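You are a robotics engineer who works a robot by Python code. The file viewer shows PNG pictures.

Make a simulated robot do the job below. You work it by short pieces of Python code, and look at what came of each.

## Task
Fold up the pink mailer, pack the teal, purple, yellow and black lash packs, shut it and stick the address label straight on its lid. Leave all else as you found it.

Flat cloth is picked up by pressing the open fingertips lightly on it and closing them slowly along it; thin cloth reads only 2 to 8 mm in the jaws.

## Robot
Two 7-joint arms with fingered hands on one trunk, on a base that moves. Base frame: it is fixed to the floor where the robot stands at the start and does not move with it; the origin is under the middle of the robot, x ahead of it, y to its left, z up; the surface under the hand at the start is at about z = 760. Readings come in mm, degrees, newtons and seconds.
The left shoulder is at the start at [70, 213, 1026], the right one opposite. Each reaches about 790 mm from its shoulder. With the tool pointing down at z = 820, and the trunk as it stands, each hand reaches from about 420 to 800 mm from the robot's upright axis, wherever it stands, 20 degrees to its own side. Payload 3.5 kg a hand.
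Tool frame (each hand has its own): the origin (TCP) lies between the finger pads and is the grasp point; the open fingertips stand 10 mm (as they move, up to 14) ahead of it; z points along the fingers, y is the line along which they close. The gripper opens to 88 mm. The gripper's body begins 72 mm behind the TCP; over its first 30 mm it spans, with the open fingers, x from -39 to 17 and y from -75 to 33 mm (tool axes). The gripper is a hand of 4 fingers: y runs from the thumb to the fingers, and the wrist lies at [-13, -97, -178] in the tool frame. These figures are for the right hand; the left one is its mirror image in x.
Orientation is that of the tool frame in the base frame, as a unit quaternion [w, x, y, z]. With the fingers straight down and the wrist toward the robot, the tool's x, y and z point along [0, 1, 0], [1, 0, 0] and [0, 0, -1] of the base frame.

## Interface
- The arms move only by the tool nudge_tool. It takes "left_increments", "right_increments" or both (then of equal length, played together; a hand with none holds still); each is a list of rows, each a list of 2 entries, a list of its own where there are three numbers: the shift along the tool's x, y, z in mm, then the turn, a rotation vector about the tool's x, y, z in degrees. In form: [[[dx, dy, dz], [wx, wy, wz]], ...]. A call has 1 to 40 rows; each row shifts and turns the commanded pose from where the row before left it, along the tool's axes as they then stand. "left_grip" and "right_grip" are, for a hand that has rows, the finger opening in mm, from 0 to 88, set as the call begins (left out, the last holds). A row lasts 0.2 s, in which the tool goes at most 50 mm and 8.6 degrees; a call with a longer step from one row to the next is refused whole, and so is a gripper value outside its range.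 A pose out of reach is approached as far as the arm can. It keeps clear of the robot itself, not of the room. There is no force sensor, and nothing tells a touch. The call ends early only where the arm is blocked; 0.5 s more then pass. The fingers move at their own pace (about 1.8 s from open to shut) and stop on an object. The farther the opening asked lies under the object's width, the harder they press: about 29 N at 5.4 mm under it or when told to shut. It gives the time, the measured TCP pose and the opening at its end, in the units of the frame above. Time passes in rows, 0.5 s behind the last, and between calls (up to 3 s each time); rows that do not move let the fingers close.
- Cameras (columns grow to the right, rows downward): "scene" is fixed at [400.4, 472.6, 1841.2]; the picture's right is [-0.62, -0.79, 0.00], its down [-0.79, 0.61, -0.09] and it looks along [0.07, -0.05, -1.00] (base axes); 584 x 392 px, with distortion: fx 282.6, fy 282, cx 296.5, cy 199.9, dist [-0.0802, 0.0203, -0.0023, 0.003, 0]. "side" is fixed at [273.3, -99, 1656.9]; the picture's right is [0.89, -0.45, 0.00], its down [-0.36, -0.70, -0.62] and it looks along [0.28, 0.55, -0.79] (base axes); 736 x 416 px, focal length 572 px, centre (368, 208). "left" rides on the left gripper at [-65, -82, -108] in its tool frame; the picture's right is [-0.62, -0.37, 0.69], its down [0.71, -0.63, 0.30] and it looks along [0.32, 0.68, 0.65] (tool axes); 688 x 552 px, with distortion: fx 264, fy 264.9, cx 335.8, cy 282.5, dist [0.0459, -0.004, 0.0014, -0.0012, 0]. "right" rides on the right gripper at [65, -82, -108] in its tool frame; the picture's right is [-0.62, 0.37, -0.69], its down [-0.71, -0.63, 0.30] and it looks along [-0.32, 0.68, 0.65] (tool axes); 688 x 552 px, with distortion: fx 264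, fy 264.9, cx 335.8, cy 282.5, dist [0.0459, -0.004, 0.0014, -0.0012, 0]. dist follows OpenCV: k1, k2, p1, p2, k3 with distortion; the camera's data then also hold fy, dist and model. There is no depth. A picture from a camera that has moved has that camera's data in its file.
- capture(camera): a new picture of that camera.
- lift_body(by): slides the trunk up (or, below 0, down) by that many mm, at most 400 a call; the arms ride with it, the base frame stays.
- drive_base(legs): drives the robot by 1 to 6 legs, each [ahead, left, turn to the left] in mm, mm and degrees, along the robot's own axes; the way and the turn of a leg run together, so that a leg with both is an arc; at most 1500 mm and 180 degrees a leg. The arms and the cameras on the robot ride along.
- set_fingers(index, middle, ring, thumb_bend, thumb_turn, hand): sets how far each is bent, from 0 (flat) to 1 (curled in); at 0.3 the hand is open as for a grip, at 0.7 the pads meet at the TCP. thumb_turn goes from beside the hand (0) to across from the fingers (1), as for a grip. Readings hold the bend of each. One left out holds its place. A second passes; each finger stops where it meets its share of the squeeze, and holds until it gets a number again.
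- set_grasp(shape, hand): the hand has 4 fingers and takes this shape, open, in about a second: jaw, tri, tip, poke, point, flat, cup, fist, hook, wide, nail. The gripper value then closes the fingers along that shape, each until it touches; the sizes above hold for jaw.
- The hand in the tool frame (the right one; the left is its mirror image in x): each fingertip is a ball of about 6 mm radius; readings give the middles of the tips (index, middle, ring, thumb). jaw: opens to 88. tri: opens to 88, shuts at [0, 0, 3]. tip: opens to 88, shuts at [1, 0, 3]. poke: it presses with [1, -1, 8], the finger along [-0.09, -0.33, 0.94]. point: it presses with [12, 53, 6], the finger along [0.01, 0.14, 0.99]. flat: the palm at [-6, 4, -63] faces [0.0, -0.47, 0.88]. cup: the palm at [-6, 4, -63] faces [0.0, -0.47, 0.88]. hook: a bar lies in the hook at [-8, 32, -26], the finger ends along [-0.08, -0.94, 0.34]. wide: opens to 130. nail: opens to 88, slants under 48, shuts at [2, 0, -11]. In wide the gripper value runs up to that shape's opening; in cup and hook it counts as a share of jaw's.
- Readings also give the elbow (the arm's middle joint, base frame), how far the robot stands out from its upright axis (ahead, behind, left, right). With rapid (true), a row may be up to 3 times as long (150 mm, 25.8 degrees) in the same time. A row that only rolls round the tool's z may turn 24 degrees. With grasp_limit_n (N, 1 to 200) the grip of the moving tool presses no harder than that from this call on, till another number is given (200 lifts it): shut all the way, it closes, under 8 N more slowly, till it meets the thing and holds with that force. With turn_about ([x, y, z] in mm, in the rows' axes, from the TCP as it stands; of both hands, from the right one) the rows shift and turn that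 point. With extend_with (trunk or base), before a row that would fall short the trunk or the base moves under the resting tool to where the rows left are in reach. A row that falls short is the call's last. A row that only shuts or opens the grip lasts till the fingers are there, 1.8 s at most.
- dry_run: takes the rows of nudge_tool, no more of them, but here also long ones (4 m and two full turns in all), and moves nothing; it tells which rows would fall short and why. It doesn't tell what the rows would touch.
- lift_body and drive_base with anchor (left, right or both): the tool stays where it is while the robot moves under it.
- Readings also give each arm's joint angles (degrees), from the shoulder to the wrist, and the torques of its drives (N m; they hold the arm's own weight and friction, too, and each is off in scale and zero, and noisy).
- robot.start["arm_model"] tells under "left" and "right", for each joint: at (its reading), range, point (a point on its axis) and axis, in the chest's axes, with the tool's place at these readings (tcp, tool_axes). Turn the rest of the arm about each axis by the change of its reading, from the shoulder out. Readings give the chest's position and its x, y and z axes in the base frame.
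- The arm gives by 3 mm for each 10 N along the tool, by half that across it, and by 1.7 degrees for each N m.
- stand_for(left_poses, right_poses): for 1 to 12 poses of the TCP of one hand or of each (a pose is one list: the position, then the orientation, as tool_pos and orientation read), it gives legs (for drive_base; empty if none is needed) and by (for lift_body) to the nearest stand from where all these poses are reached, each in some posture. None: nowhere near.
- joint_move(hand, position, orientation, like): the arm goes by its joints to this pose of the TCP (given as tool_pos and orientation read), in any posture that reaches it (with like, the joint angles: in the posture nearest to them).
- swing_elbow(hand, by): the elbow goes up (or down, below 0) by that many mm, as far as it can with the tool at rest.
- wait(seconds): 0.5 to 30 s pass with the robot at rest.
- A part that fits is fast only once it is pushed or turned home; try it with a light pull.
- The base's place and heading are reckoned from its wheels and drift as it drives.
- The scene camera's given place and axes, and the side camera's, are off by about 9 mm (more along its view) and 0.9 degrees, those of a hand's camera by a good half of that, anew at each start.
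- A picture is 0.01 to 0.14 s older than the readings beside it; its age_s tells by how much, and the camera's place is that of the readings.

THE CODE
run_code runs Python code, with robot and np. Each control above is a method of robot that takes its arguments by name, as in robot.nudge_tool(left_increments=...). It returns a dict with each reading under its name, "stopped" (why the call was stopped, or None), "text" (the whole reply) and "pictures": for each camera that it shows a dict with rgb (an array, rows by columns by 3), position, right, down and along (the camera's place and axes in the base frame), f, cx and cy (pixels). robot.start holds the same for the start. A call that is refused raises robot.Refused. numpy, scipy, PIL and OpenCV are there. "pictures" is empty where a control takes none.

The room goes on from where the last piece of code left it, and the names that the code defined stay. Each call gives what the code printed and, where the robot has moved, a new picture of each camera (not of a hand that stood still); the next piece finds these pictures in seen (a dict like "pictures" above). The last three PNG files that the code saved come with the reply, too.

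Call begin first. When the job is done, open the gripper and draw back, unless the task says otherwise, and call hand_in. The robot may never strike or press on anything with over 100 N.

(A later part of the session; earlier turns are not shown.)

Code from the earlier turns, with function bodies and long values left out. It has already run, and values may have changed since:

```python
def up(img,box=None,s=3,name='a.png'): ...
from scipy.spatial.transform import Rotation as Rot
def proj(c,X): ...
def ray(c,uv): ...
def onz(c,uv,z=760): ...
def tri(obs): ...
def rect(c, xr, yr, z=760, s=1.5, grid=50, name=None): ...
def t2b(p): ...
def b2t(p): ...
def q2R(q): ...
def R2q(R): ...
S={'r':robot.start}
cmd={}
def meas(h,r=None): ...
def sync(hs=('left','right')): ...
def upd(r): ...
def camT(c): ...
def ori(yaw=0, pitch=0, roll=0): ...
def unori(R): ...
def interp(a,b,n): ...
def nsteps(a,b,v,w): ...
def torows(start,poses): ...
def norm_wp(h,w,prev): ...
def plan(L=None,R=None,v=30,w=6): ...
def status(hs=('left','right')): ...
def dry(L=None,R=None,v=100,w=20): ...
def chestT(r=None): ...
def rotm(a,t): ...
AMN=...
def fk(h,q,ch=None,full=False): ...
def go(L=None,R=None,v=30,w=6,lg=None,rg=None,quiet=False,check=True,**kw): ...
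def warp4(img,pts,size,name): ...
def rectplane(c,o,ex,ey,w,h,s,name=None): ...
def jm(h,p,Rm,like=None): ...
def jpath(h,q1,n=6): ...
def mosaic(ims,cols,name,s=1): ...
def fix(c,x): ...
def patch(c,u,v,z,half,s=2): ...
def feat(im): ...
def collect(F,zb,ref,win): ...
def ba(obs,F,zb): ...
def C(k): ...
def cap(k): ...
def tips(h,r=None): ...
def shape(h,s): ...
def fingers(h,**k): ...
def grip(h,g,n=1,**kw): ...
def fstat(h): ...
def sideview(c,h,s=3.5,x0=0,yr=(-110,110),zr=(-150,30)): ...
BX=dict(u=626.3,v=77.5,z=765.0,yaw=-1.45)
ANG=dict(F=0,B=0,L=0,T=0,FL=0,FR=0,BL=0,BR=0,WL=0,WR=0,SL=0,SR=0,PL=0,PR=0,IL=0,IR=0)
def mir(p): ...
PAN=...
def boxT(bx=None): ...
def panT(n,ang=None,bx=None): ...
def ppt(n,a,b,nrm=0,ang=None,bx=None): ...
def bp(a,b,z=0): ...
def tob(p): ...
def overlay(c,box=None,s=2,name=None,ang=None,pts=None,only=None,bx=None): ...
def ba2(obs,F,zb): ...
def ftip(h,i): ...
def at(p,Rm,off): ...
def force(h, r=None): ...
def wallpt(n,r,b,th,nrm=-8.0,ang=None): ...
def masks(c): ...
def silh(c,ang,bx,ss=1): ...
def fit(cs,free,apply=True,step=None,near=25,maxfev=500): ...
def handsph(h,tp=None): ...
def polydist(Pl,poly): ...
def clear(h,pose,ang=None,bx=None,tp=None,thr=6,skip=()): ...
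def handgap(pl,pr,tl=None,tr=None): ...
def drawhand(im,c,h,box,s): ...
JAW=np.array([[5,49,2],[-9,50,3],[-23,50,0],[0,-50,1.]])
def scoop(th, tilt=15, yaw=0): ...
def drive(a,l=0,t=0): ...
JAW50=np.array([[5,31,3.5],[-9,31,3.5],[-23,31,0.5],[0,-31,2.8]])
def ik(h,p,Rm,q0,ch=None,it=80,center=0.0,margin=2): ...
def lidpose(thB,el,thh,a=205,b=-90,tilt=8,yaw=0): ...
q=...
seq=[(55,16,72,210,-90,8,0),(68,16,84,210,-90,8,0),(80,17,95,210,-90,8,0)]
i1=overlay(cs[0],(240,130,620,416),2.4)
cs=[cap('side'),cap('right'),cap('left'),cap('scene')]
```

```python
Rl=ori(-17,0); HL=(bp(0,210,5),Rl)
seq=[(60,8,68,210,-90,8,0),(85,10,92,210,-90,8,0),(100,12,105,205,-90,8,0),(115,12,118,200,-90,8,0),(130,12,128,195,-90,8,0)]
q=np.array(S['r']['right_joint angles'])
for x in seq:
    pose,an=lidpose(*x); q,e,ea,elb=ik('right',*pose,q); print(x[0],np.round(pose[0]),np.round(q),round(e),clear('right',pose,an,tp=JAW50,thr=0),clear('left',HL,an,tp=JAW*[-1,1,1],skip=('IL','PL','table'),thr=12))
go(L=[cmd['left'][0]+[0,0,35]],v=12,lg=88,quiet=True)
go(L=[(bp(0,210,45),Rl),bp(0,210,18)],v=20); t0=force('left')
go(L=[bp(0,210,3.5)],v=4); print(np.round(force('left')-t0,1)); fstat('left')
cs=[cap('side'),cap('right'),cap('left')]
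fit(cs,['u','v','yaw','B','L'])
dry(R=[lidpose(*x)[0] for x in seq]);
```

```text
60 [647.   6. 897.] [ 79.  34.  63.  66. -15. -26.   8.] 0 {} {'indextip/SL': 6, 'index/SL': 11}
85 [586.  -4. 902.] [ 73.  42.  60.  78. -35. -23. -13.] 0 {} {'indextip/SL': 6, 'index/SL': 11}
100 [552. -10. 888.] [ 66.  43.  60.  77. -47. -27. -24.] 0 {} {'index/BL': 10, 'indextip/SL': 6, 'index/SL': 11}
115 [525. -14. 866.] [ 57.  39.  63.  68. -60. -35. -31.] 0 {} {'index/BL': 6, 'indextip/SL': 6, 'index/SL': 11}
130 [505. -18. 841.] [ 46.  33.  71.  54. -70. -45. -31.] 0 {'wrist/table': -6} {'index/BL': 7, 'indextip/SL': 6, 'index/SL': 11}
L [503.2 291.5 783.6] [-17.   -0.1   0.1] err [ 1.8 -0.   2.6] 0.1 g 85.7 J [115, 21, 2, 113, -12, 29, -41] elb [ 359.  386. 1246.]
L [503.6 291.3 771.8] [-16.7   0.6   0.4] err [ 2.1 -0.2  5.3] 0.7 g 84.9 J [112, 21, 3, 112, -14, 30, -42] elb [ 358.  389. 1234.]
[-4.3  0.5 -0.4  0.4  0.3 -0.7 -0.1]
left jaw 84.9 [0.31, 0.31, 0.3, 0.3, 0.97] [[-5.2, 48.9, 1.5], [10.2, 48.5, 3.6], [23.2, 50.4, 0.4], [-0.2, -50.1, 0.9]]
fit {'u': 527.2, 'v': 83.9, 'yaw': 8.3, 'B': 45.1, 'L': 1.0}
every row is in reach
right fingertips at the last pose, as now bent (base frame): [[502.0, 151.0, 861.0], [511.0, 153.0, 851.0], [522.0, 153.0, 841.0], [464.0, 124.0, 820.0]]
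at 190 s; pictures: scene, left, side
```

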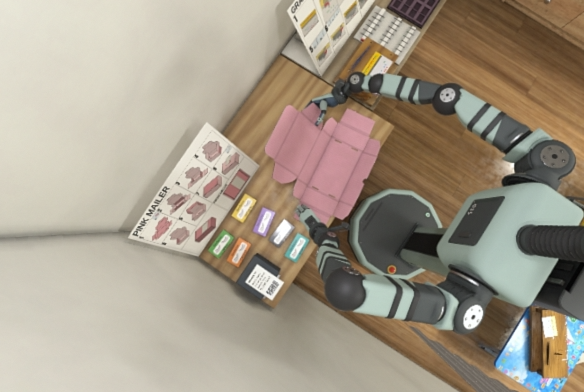

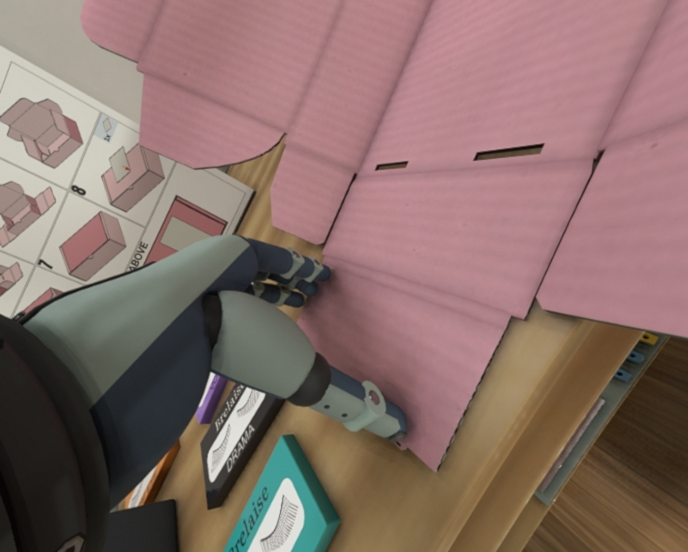

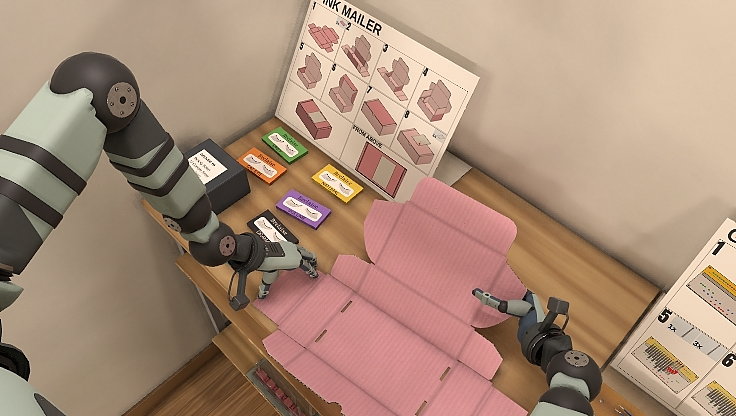

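```python
seq=[(60,8,68,210,-90,8,0),(85,10,90,210,-90,10,0),(100,12,100,208,-90,13,0),(115,12,110,208,-90,16,0),(130,12,120,208,-92,20,0)]
for x in seq:
    pose,an=lidpose(*x); print(x[0],np.round(pose[0]),clear('right',pose,an,tp=JAW50,thr=3),clear('right',pose,an,tp=JAW50,thr=25,skip=tuple(PAN)))
go(R=[lidpose(*x)[0] for x in seq[:3]],v=7,w=3)
ANG.update(B=100,L=12)
cs=[cap('side'),cap('right'),cap('left')]
fit(cs,['u','v','yaw','B','L'])
overlay(cs[0],(200,130,580,416),2.4,'a.png')
```

```text
60 [644.   8. 897.] {'indextip/L': 0, 'middletip/L': 0, 'ringtip/L': 0, 'middletip/WR': 2, 'ringtip/WR': 0} {}
85 [584.  -3. 903.] {'indextip/L': 3, 'middletip/L': 1, 'ringtip/L': 0, 'middletip/WR': 3, 'ringtip/WR': 0} {}
100 [549. -10. 894.] {'middletip/L': 3, 'ringtip/L': 0, 'ringtip/WR': 0} {}
115 [518. -16. 879.] {'ringtip/L': 1, 'ringtip/WR': 1, 'thenar/WR': -1} {}
130 [491. -25. 856.] {'ringtip/L': 2, 'ringtip/WR': 1, 'thenar/WR': -4} {}
R [551.8 -11.3 894.2] [10.  10.1 76.8] err [ 2.6 -1.6 -0.2] 0.7 g 50.5 J [74, 47, 57, 86, -38, -21, -26] elb [ 304. -341. 1079.]
fit {'u': 464.8, 'v': 105.5, 'yaw': -11.0, 'B': 63.9, 'L': 2.7}
at 195 s; pictures: scene, right, side, a.png
```

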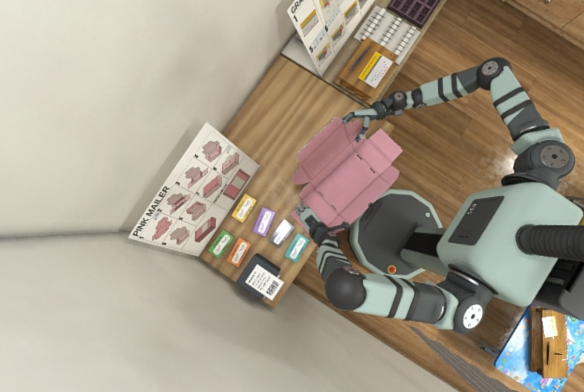

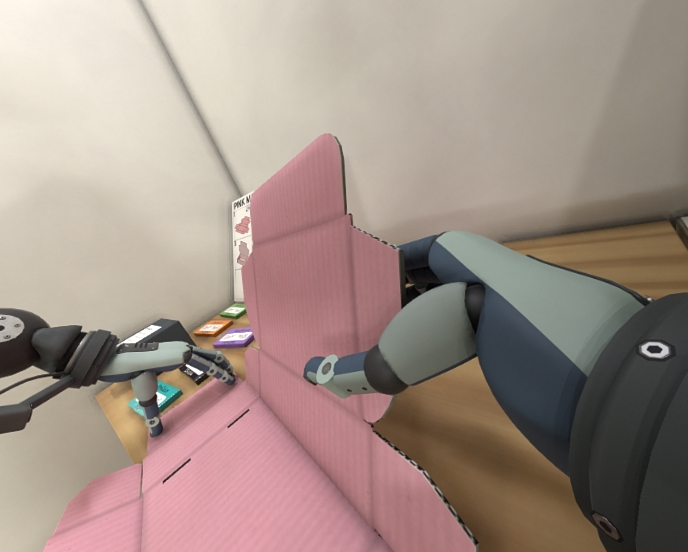

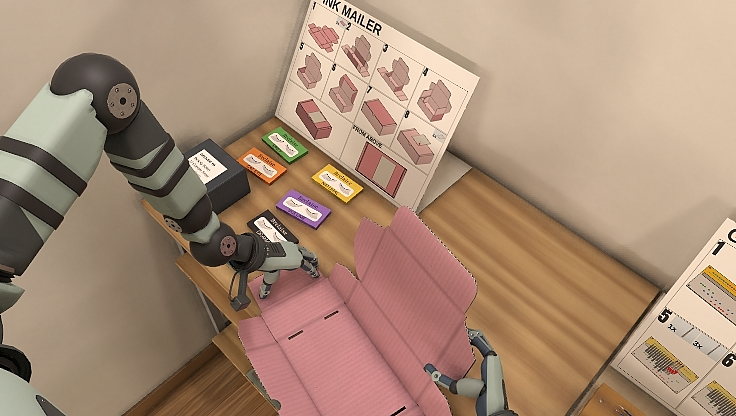

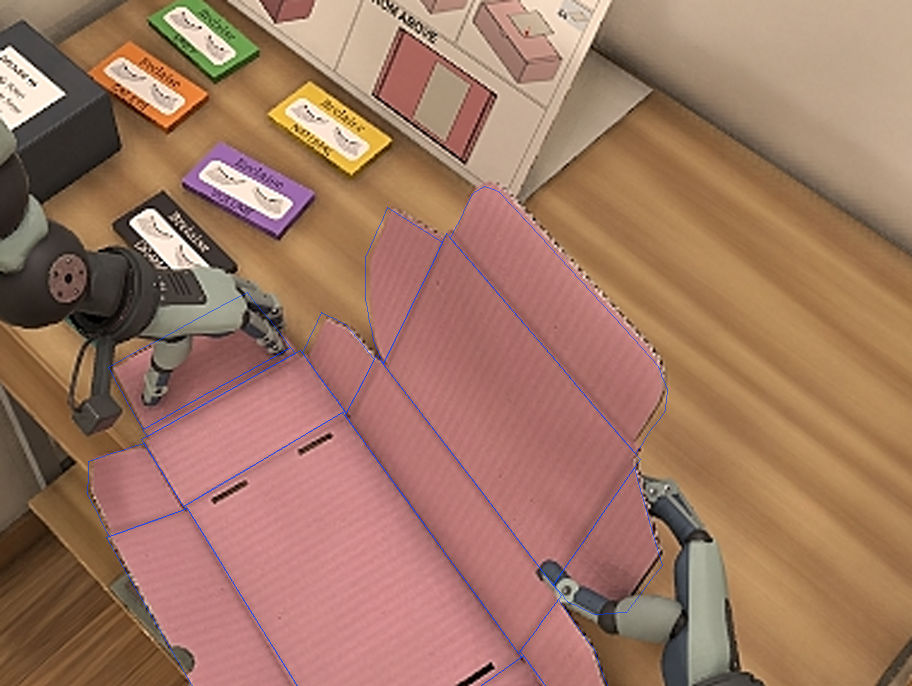

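```python
def look(free=None,cams=('side','right','left','scene'),show=True,box=(200,130,620,416),**kw):
    global cs
    cs=[cap(k) for k in cams]
    if free: fit(cs,free,**kw)
    if show:
        ims=[overlay(c,None,1.25) for k,c in zip(cams,cs) if k in('left','right')]
        mosaic(ims,2,'a.png'); overlay(cs[0],box,2.2,'b.png')
go(R=[lidpose(58,2,80,208,-86,12,0)[0],lidpose(44,0,62,208,-86,10,0)[0]],v=6,w=3)
ANG.update(B=48,L=1)
look(['u','v','yaw','B','L','F'])
```

```text
R [591.4 -11.1 865.3] [-16.4 -27.5  79. ] err [ 2.  -3.2 -1.4] 0.4 g 50.6 J [77, 48, 62, 97, -13, 9, 7] elb [ 304. -343. 1093.]
fit {'u': 460.2, 'v': 103.9, 'yaw': -12.1, 'B': 41.8, 'L': 6.1, 'F': 30.3}
at 199 s; pictures: scene, right, side, a.png, b.png
```

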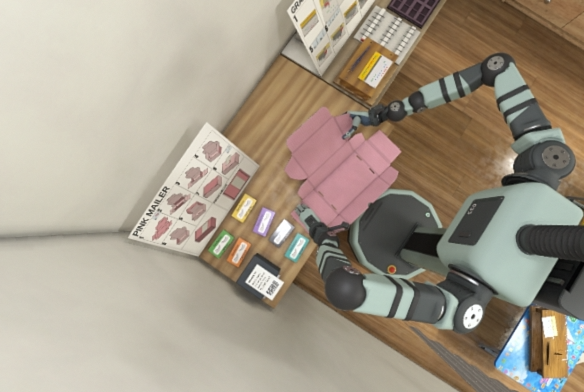

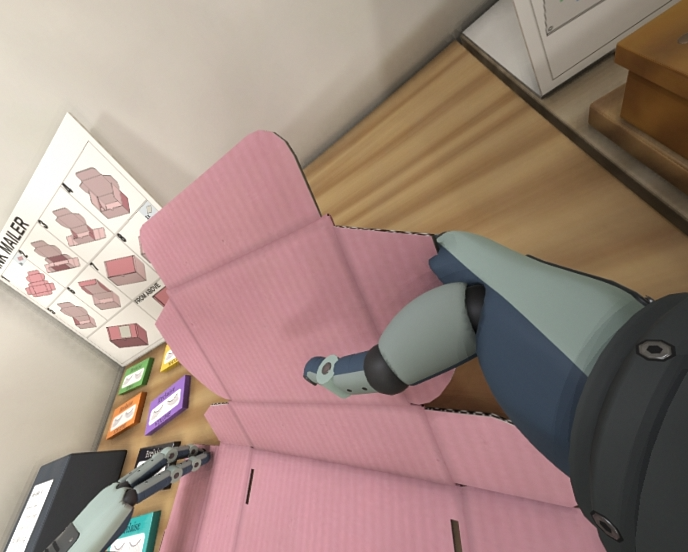

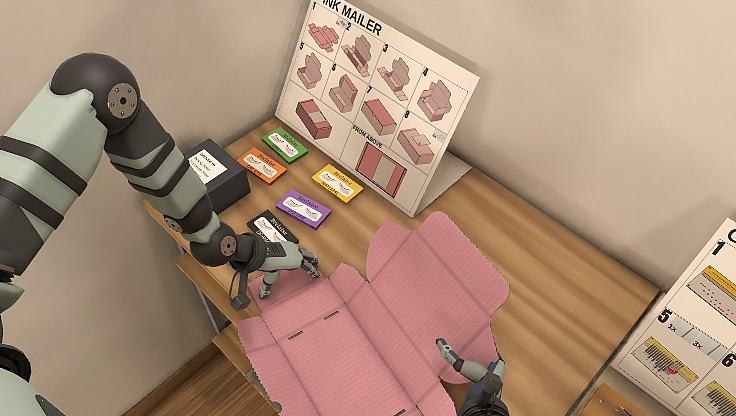

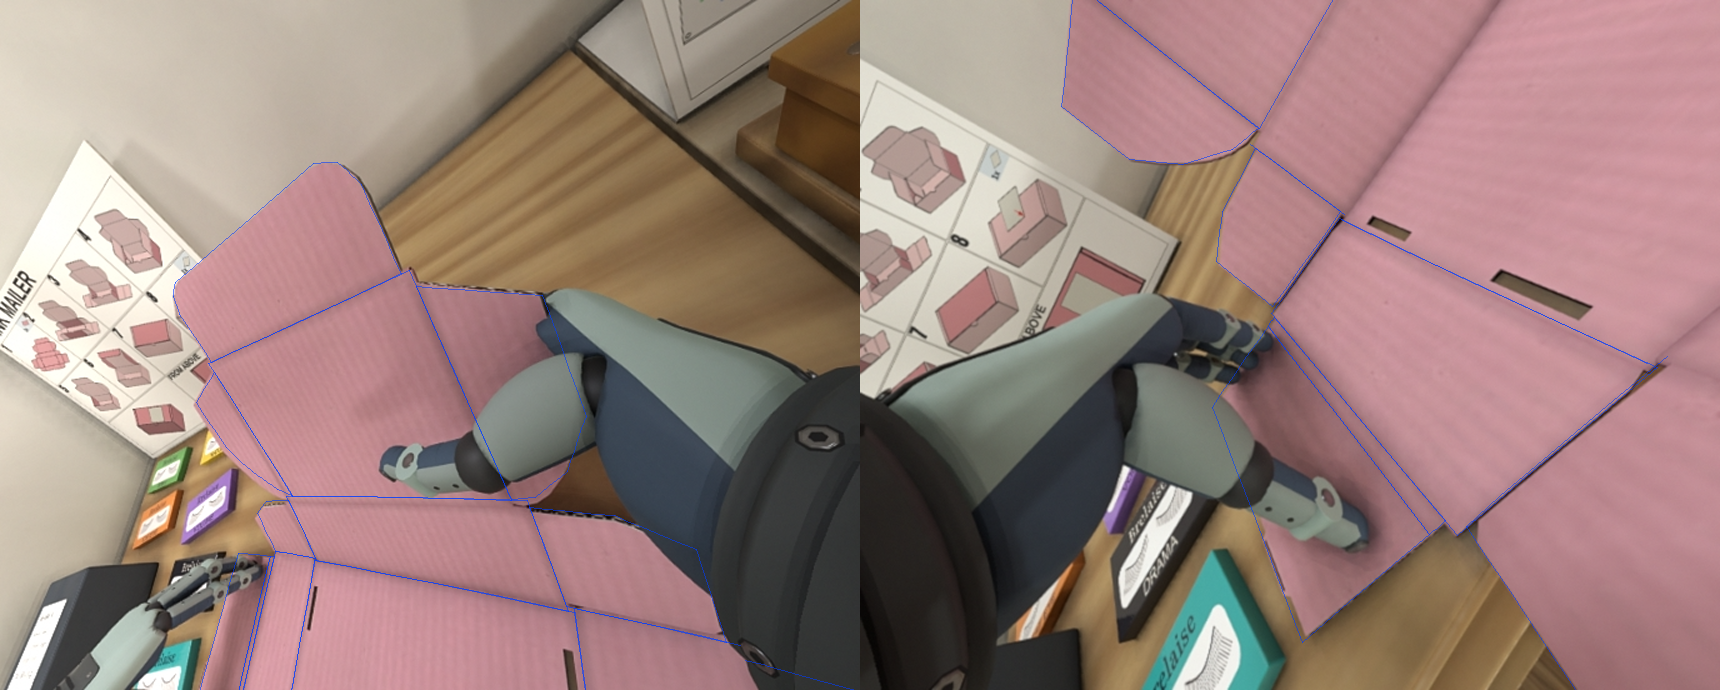

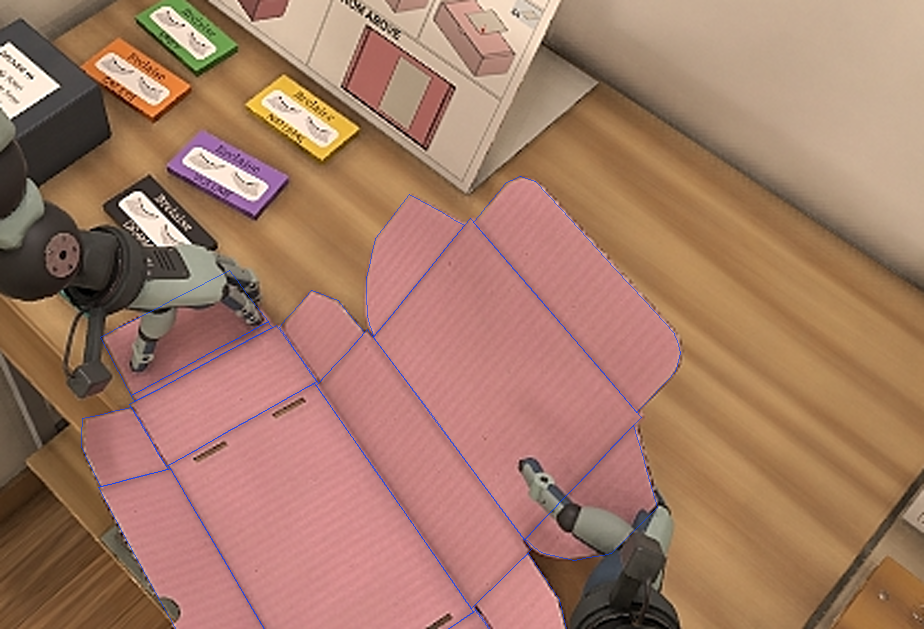

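```python
def panframe(n,zdir,ang=None,ysign=-1):
    Rm,t=panT(n,ang); y=Rm[:,2]*ysign; z=Rm@np.array([*zdir,0.]); z/=np.linalg.norm(z); return np.array([np.cross(y,z),y,z]).T
def carry(pose,bx1):
    Ra,ta=boxT(); Rb,tb=boxT({**BX,**bx1}); D=Rb@Ra.T; return (D@(pose[0]-ta)+tb,D@pose[1])
Rs=panframe('WR',(0,1),dict(WR=8)); Rs=Rs@Rot.from_euler('Z',0,degrees=True).as_matrix()
pose=(ppt('WR',212,-124,-1),Rs); JAW0=np.array([[5,7,3],[-9,7,3],[-23,7,0],[0,-7,3.]])
print(clear('right',pose,tp=JAW0),clear('right',pose,tp=JAW50))
T1=dict(u=520,v=70,yaw=0); p1=carry(pose,T1)
dry(R=[pose,p1])
```

```text
{'indextip/WR': 0, 'index/WR': 5, 'middletip/WR': 0, 'middle/WR': 5, 'ringtip/WR': 0, 'thumb/WR': 5, 'thumbtip/WR': 0} {}
every row is in reach
right fingertips at the last pose, as now bent (base frame): [[696.0, 163.0, 853.0], [687.0, 160.0, 843.0], [680.0, 154.0, 832.0], [646.0, 155.0, 891.0]]
at 199 s; pictures: scene, side
```

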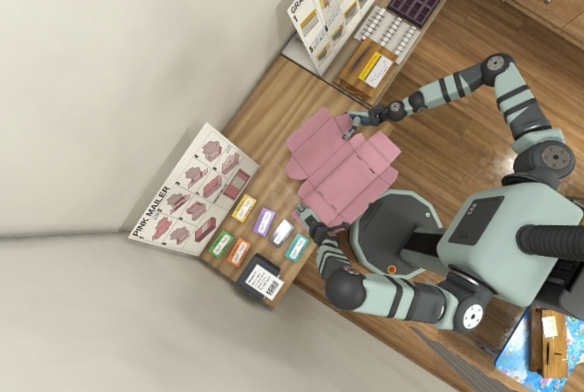

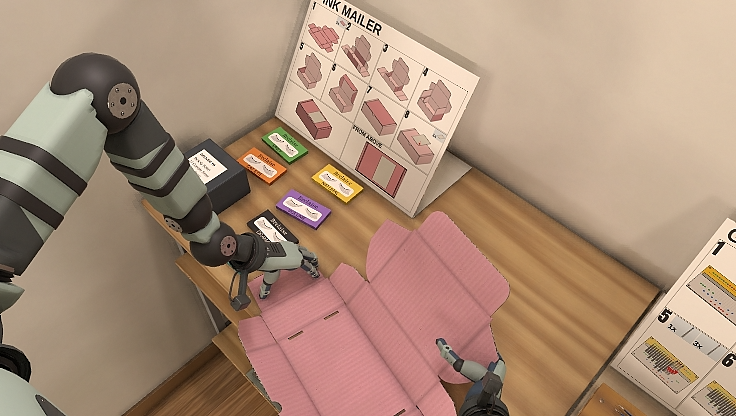

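```python
go(R=[pose],v=8,w=3)
grip('right',0,1,grasp_limit_n=10); fstat('right')
go(L=[cmd['left'][0]+[0,0,12],cmd['left'][0]+[0,10,90]],v=12,quiet=True)
mid=carry(pose,dict(u=475,v=82,yaw=-9))
go(R=[mid,p1],v=7,w=2)
BX.update(T1)
look(['u','v','yaw','B','L'],cams=('side','right','left'))
```

```text
R [595.9 -52.9 870.3] [-23.  -41.1  83.1] err [ 1.5 -2.1 -0.9] 0.6 g 50.6 J [79, 53, 64, 99, -8, 8, 23] elb [ 285. -364. 1107.]
right jaw 0.0 [0.71, 0.71, 0.71, 0.67, 1.0] [[4.6, 2.3, 2.7], [-9.0, 1.8, 3.1], [-23.2, 1.5, 1.3], [-0.3, -8.9, 1.6]]
R [685.2 -55.  869.5] [-11.2 -41.3  83.1] err [ 1.6 -1.9 -1.7] 0.7 g 0.0 J [78, 36, 65, 61, -5, -24, 27] elb [ 338. -297. 1092.]
fit {'u': 517.6, 'v': 70.6, 'yaw': -0.1, 'B': 43.9, 'L': 0.9}
at 209 s; pictures: scene, right, left, side, a.png, b.png
```

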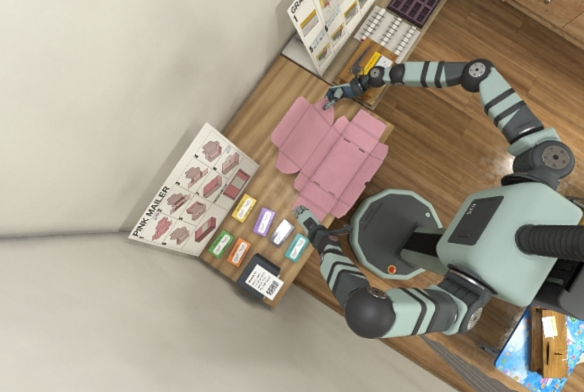

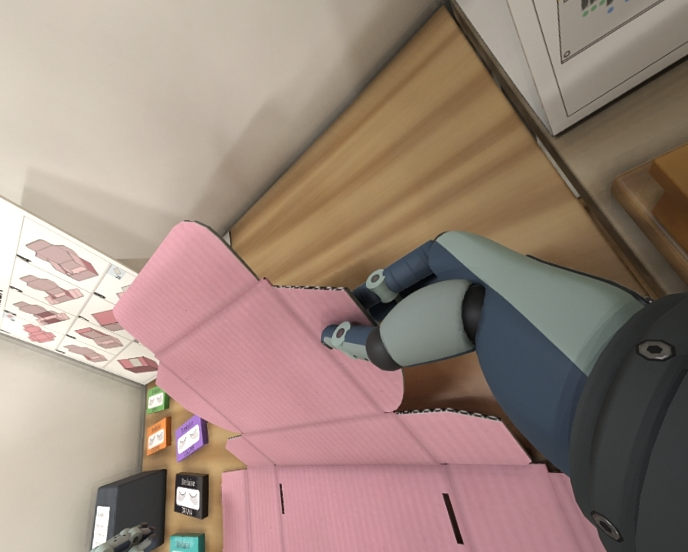

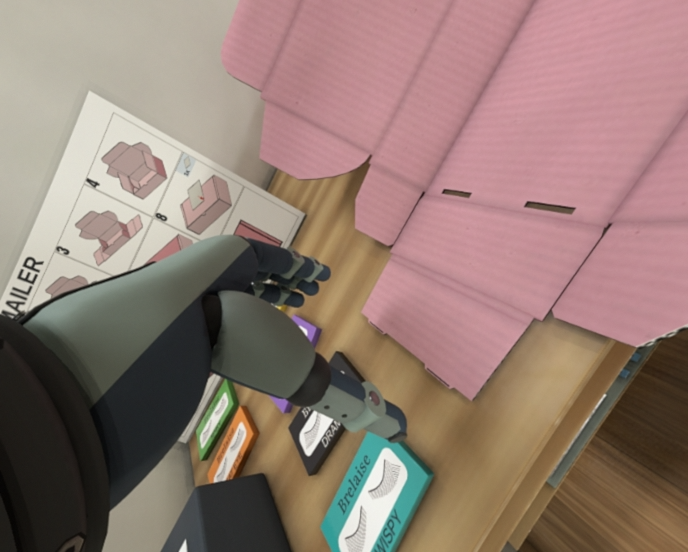

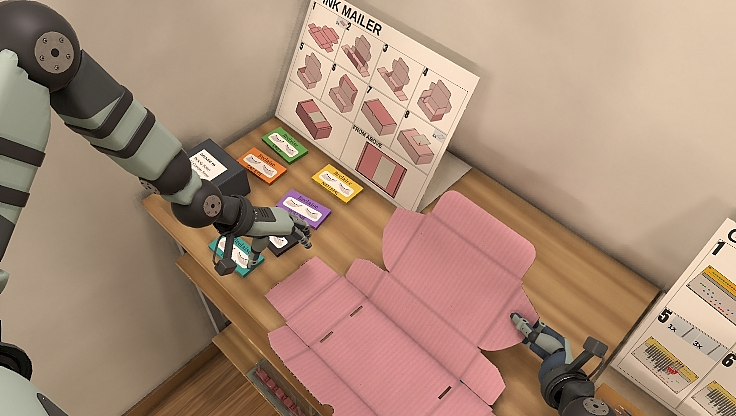

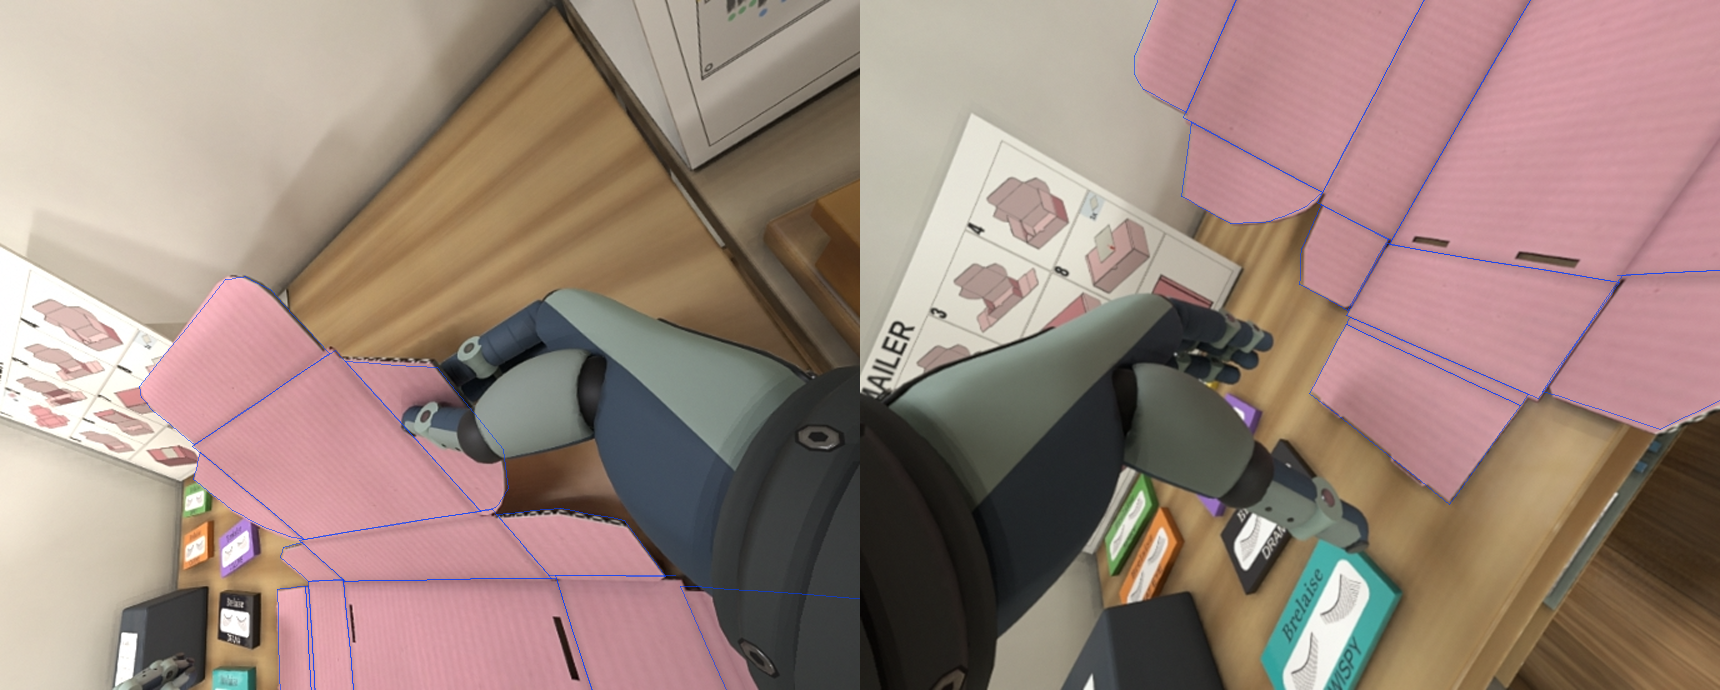

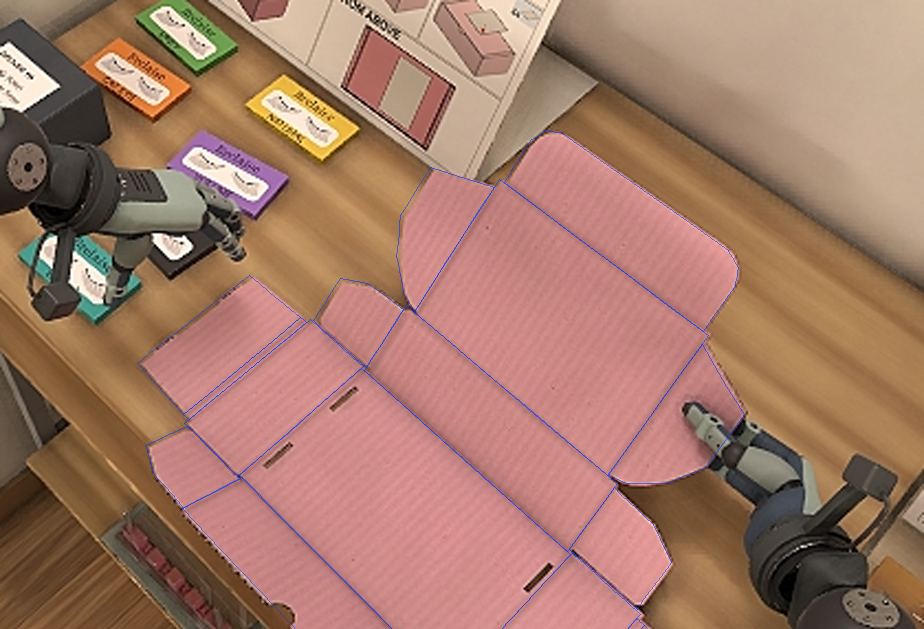

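```python
shape('left','flat'); fingers('left',index=.22,middle=.24,ring=.2); upd(robot.wait(seconds=1)); fstat('left')
OL=ftip('left',1); Rl=ori(-22,18); HL=at(bp(12,5,2),Rl,OL)
print(np.round(np.array(S['r']['left_fingertips'])@Rl.T,1))
q,e,ea,elb=ik('left',*HL,S['r']['left_joint angles'],center=.1); print(np.round(HL[0]),np.round(q),e,elb)
seq=[(44,2,56,205,-90,8,-5),(60,8,68,210,-90,8,0),(85,10,90,210,-90,10,0),(100,12,100,208,-90,13,0),(115,12,112,208,-90,16,0),(130,12,124,208,-90,20,0)]
for x in seq:
    pose,an=lidpose(*x); print(x[0],clear('left',HL,an,skip=('floor','table'),thr=15),handgap(HL,pose,None,JAW50),clear('right',pose,an,tp=JAW50,thr=0))
dry(L=[(HL[0]+[0,0,60],Rl),HL]);
```

```text
left fingers 33.2 [0.23, 0.24, 0.2, 0.35, 0.19] [[-6.3, 58.5, -1.1], [9.4, 59.3, 2.2], [24.4, 62.6, -5.6], [-33.8, 47.2, -39.3]]
[[ 48.9 -26.6  19.1]
 [ 56.4 -12.7  16.2]
 [ 62.7   1.   24.7]
 [ 17.7 -43.6  52. ]]
[473.  88. 749.] [ 87.  13.  32. 110. -15.  64. -60.] 0.0008131861433855499 [ 386.10251066  335.12438549 1115.35546465]
44 {} (153, 'index', 'thumbtip') {}
60 {} (143, 'index', 'thumbtip') {}
85 {} (116, 'thumbtip', 'thumbtip') {}
100 {} (99, 'thumbtip', 'thumbtip') {}
115 {} (89, 'thumbtip', 'thumbtip') {}
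130 {'ring/B': 9, 'palm/L': 11, 'ring/L': 5} (79, 'thumbtip', 'middletip') {'thenar/WR': -4}
every row is in reach
left fingertips at the last pose, as now bent (base frame): [[479.0, 218.0, 768.0], [482.0, 233.0, 765.0], [484.0, 248.0, 773.0], [455.0, 192.0, 801.0]]
at 212 s; pictures: scene, left, side
```

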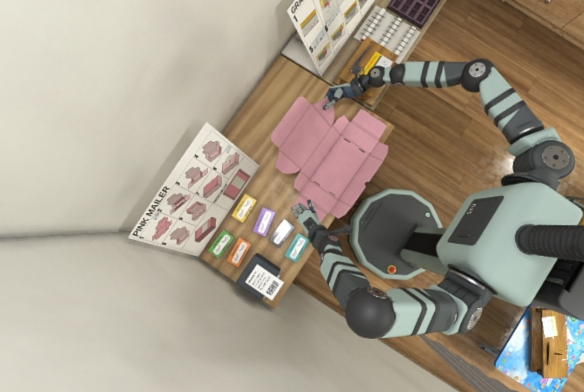

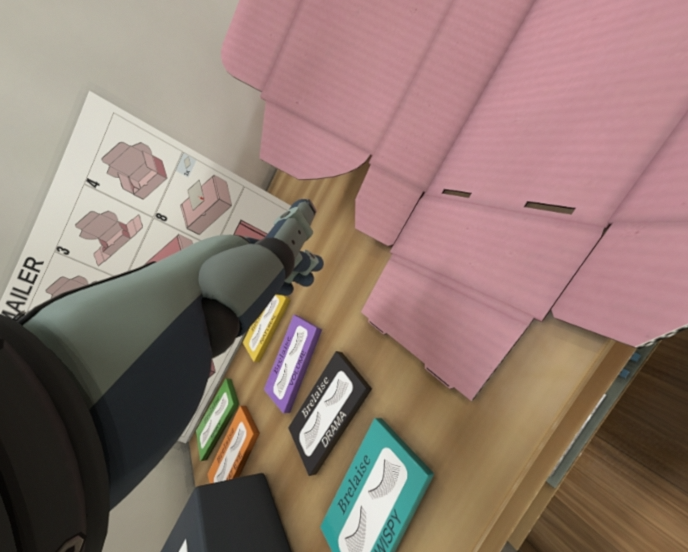

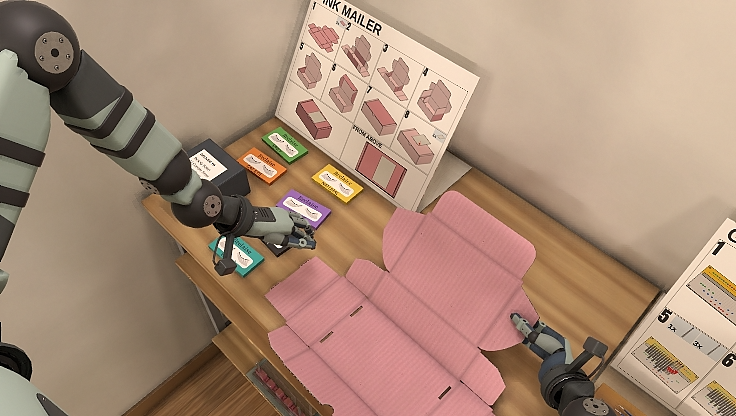

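```python
OL=np.array([9.3,60,1.5]); Rl=ori(-22,18)
go(L=[at(bp(3,-25,75),Rl,OL),at(bp(3,-25,14),Rl,OL)],v=20); t0=force('left')
go(L=[at(bp(3,-25,-1),Rl,OL)],v=4); print(np.round(force('left')-t0,1),np.round(tob(tips('left')),1).tolist())
grip('right',50,1,grasp_limit_n=200)
seq=[(46,3,56,205,-90,8,-5),(60,8,68,210,-90,8,0),(85,10,90,210,-90,10,0),(100,12,100,208,-90,13,0),(115,12,112,208,-92,16,0),(130,12,124,208,-92,20,0)]
go(R=[lidpose(*x)[0] for x in seq[:4]],v=7,w=3)
ANG.update(B=100,L=12)
look(['u','v','yaw','B','L'],cams=('side','right','left'))
```

```text
L [464.7  59.1 761.2] [-22.2  17.7   0.2] err [0.9 0.6 1.3] 0.4 g 33.2 J [99, -12, 27, 111, 22, 65, -4] elb [ 381.  215. 1173.]
L [466.   58.3 747.4] [-22.2  18.6   0.1] err [ 2.2 -0.2  2.5] 0.6 g 32.7 J [97, -12, 25, 109, 19, 66, -7] elb [ 383.  212. 1163.]
[-4.5 -0.5 -1.   0.7  0.1 -1.7 -0. ] [[-3.8, -38.6, 4.3], [6.3, -25.4, 3.2], [11.1, -11.9, 8.2], [-34.5, -55.9, 36.6]]
R [528.4 -26.6 892.9] [ 1.8  9.8 77.2] err [ 2.8 -1.5 -1.5] 0.4 g 48.9 J [72, 53, 56, 97, -40, -11, -33] elb [ 276. -364. 1083.]
fit {'u': 513.9, 'v': 67.1, 'yaw': -0.1, 'B': 97.9, 'L': 9.5}
at 226 s; pictures: scene, right, left, side, a.png, b.png
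```

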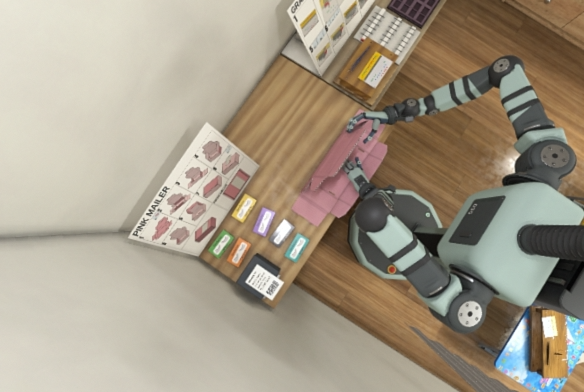

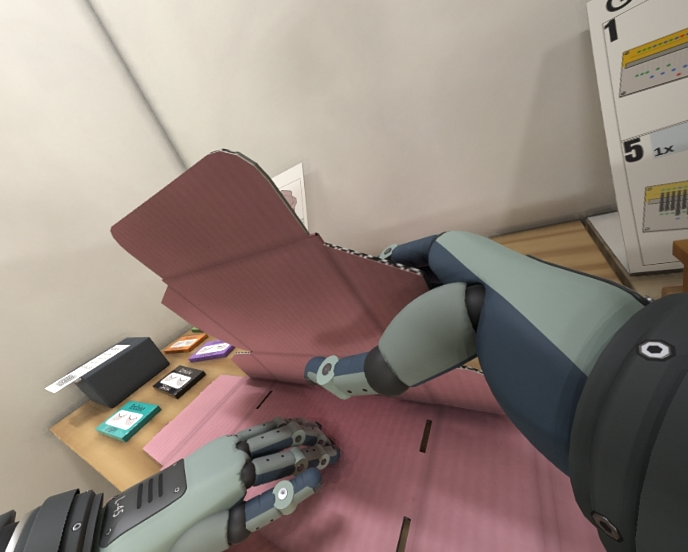

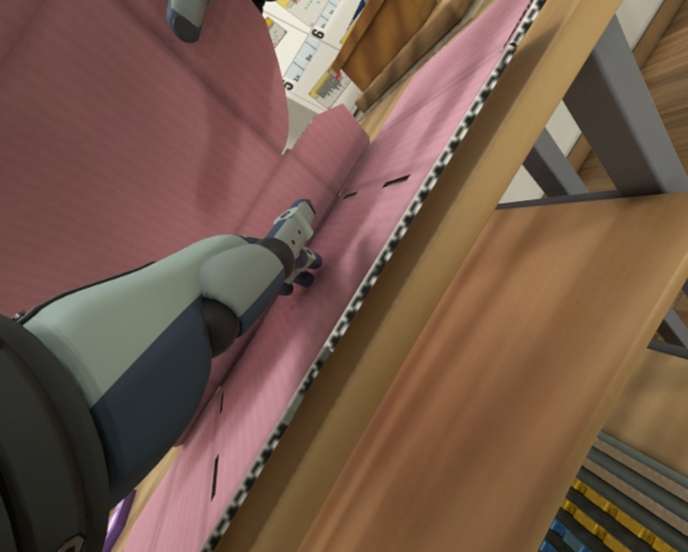

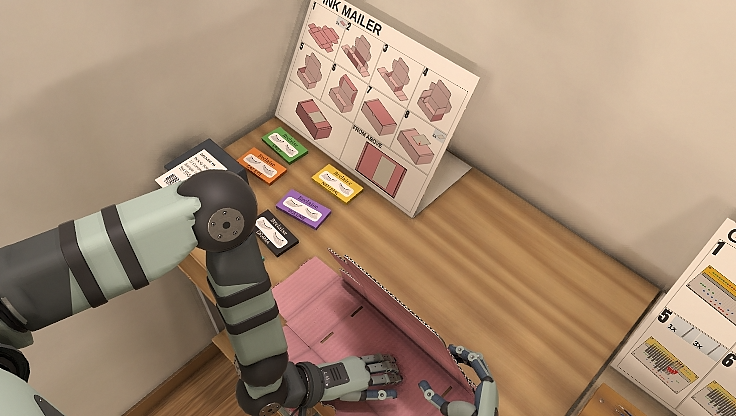

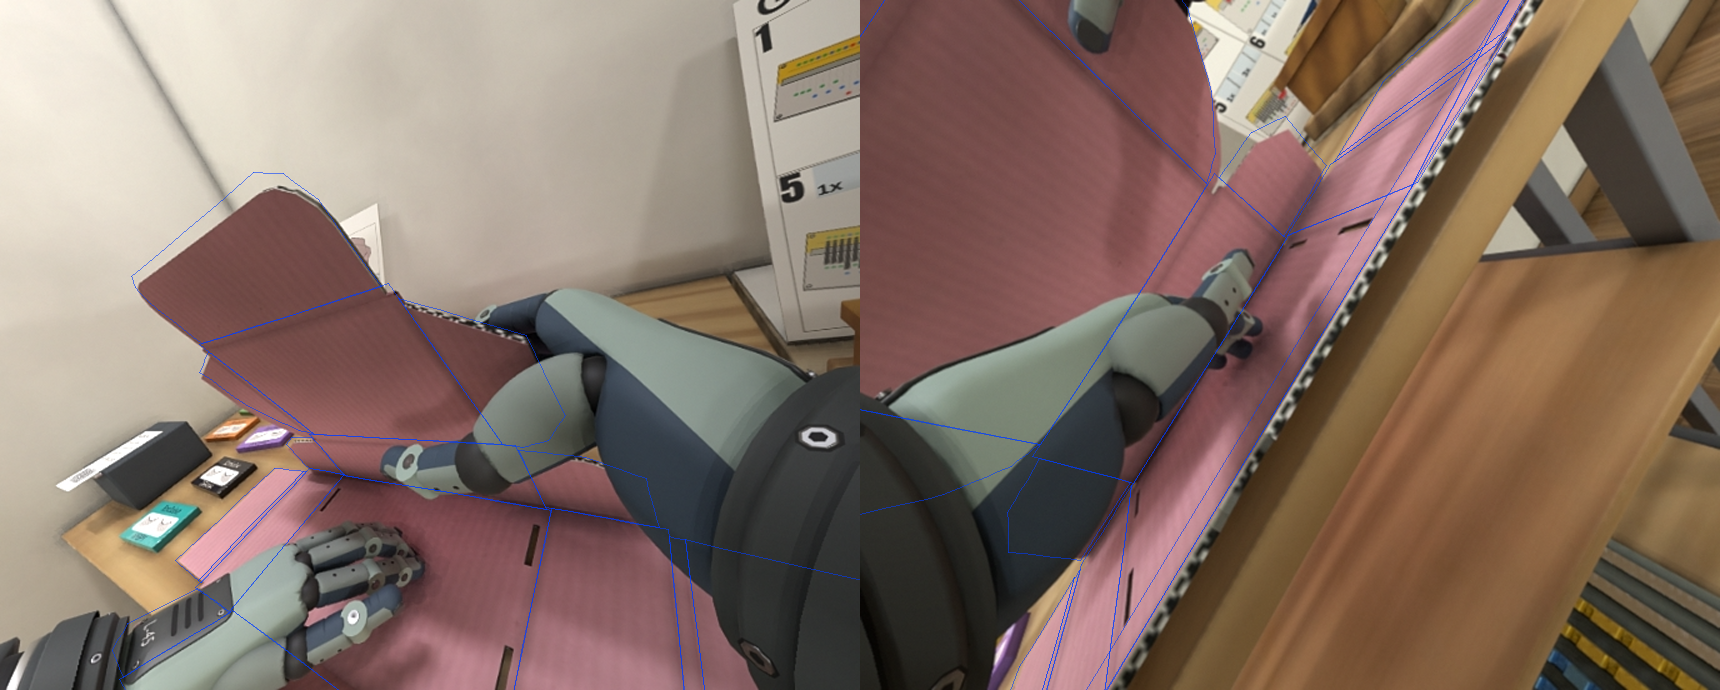

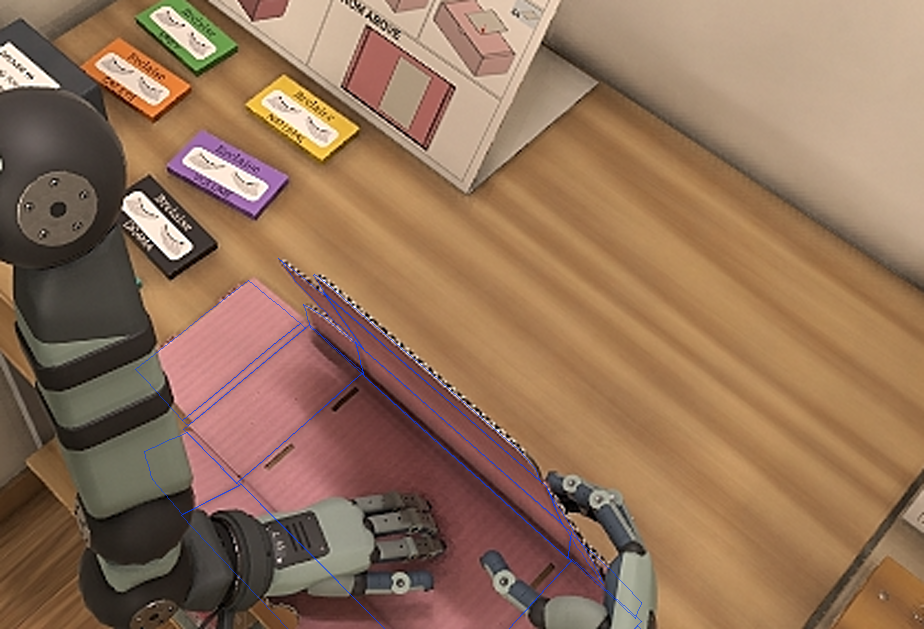

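```python
go(R=[lidpose(*x)[0] for x in seq[4:]],v=6,w=3)
ANG.update(B=128,L=12); upd(robot.wait(seconds=3))
look(['B','L'],cams=('side','right','left','scene'),show=False)
i1=overlay(cs[1],None,1.25); i2=overlay(cs[0],(200,130,620,416),2.2)
go(R=[lidpose(*x)[0] for x in [(115,8,112,208,-92,16,0),(100,4,100,208,-90,13,0),(85,0,88,208,-90,10,0),(72,0,80,208,-90,10,0)]],v=8,w=3)
ANG.update(B=85,L=3)
look(['u','v','yaw','B','L'],cams=('side','right','left','scene'))
mosaic([i1,i2],2,'c.png')
```

```text
R [466.1 -37.  851.3] [12.4 32.  66.5] err [ 3.2 -1.5 -1.8] 0.5 g 48.7 J [64, 52, 50, 93, -56, -23, -58] elb [ 265. -361. 1053.]
fit {'B': 132.9, 'L': 4.1}
R [600.9 -28.4 894.9] [-2.3 -9.9 80.4] err [ 1.3 -2.1 -2. ] 0.7 g 49.0 J [77, 47, 60, 86, -25, -11, -7] elb [ 305. -340. 1094.]
fit {'u': 517.3, 'v': 66.9, 'yaw': 0.2, 'B': 83.3, 'L': 3.1}
at 237 s; pictures: scene, right, side, a.png, b.png, c.png
```

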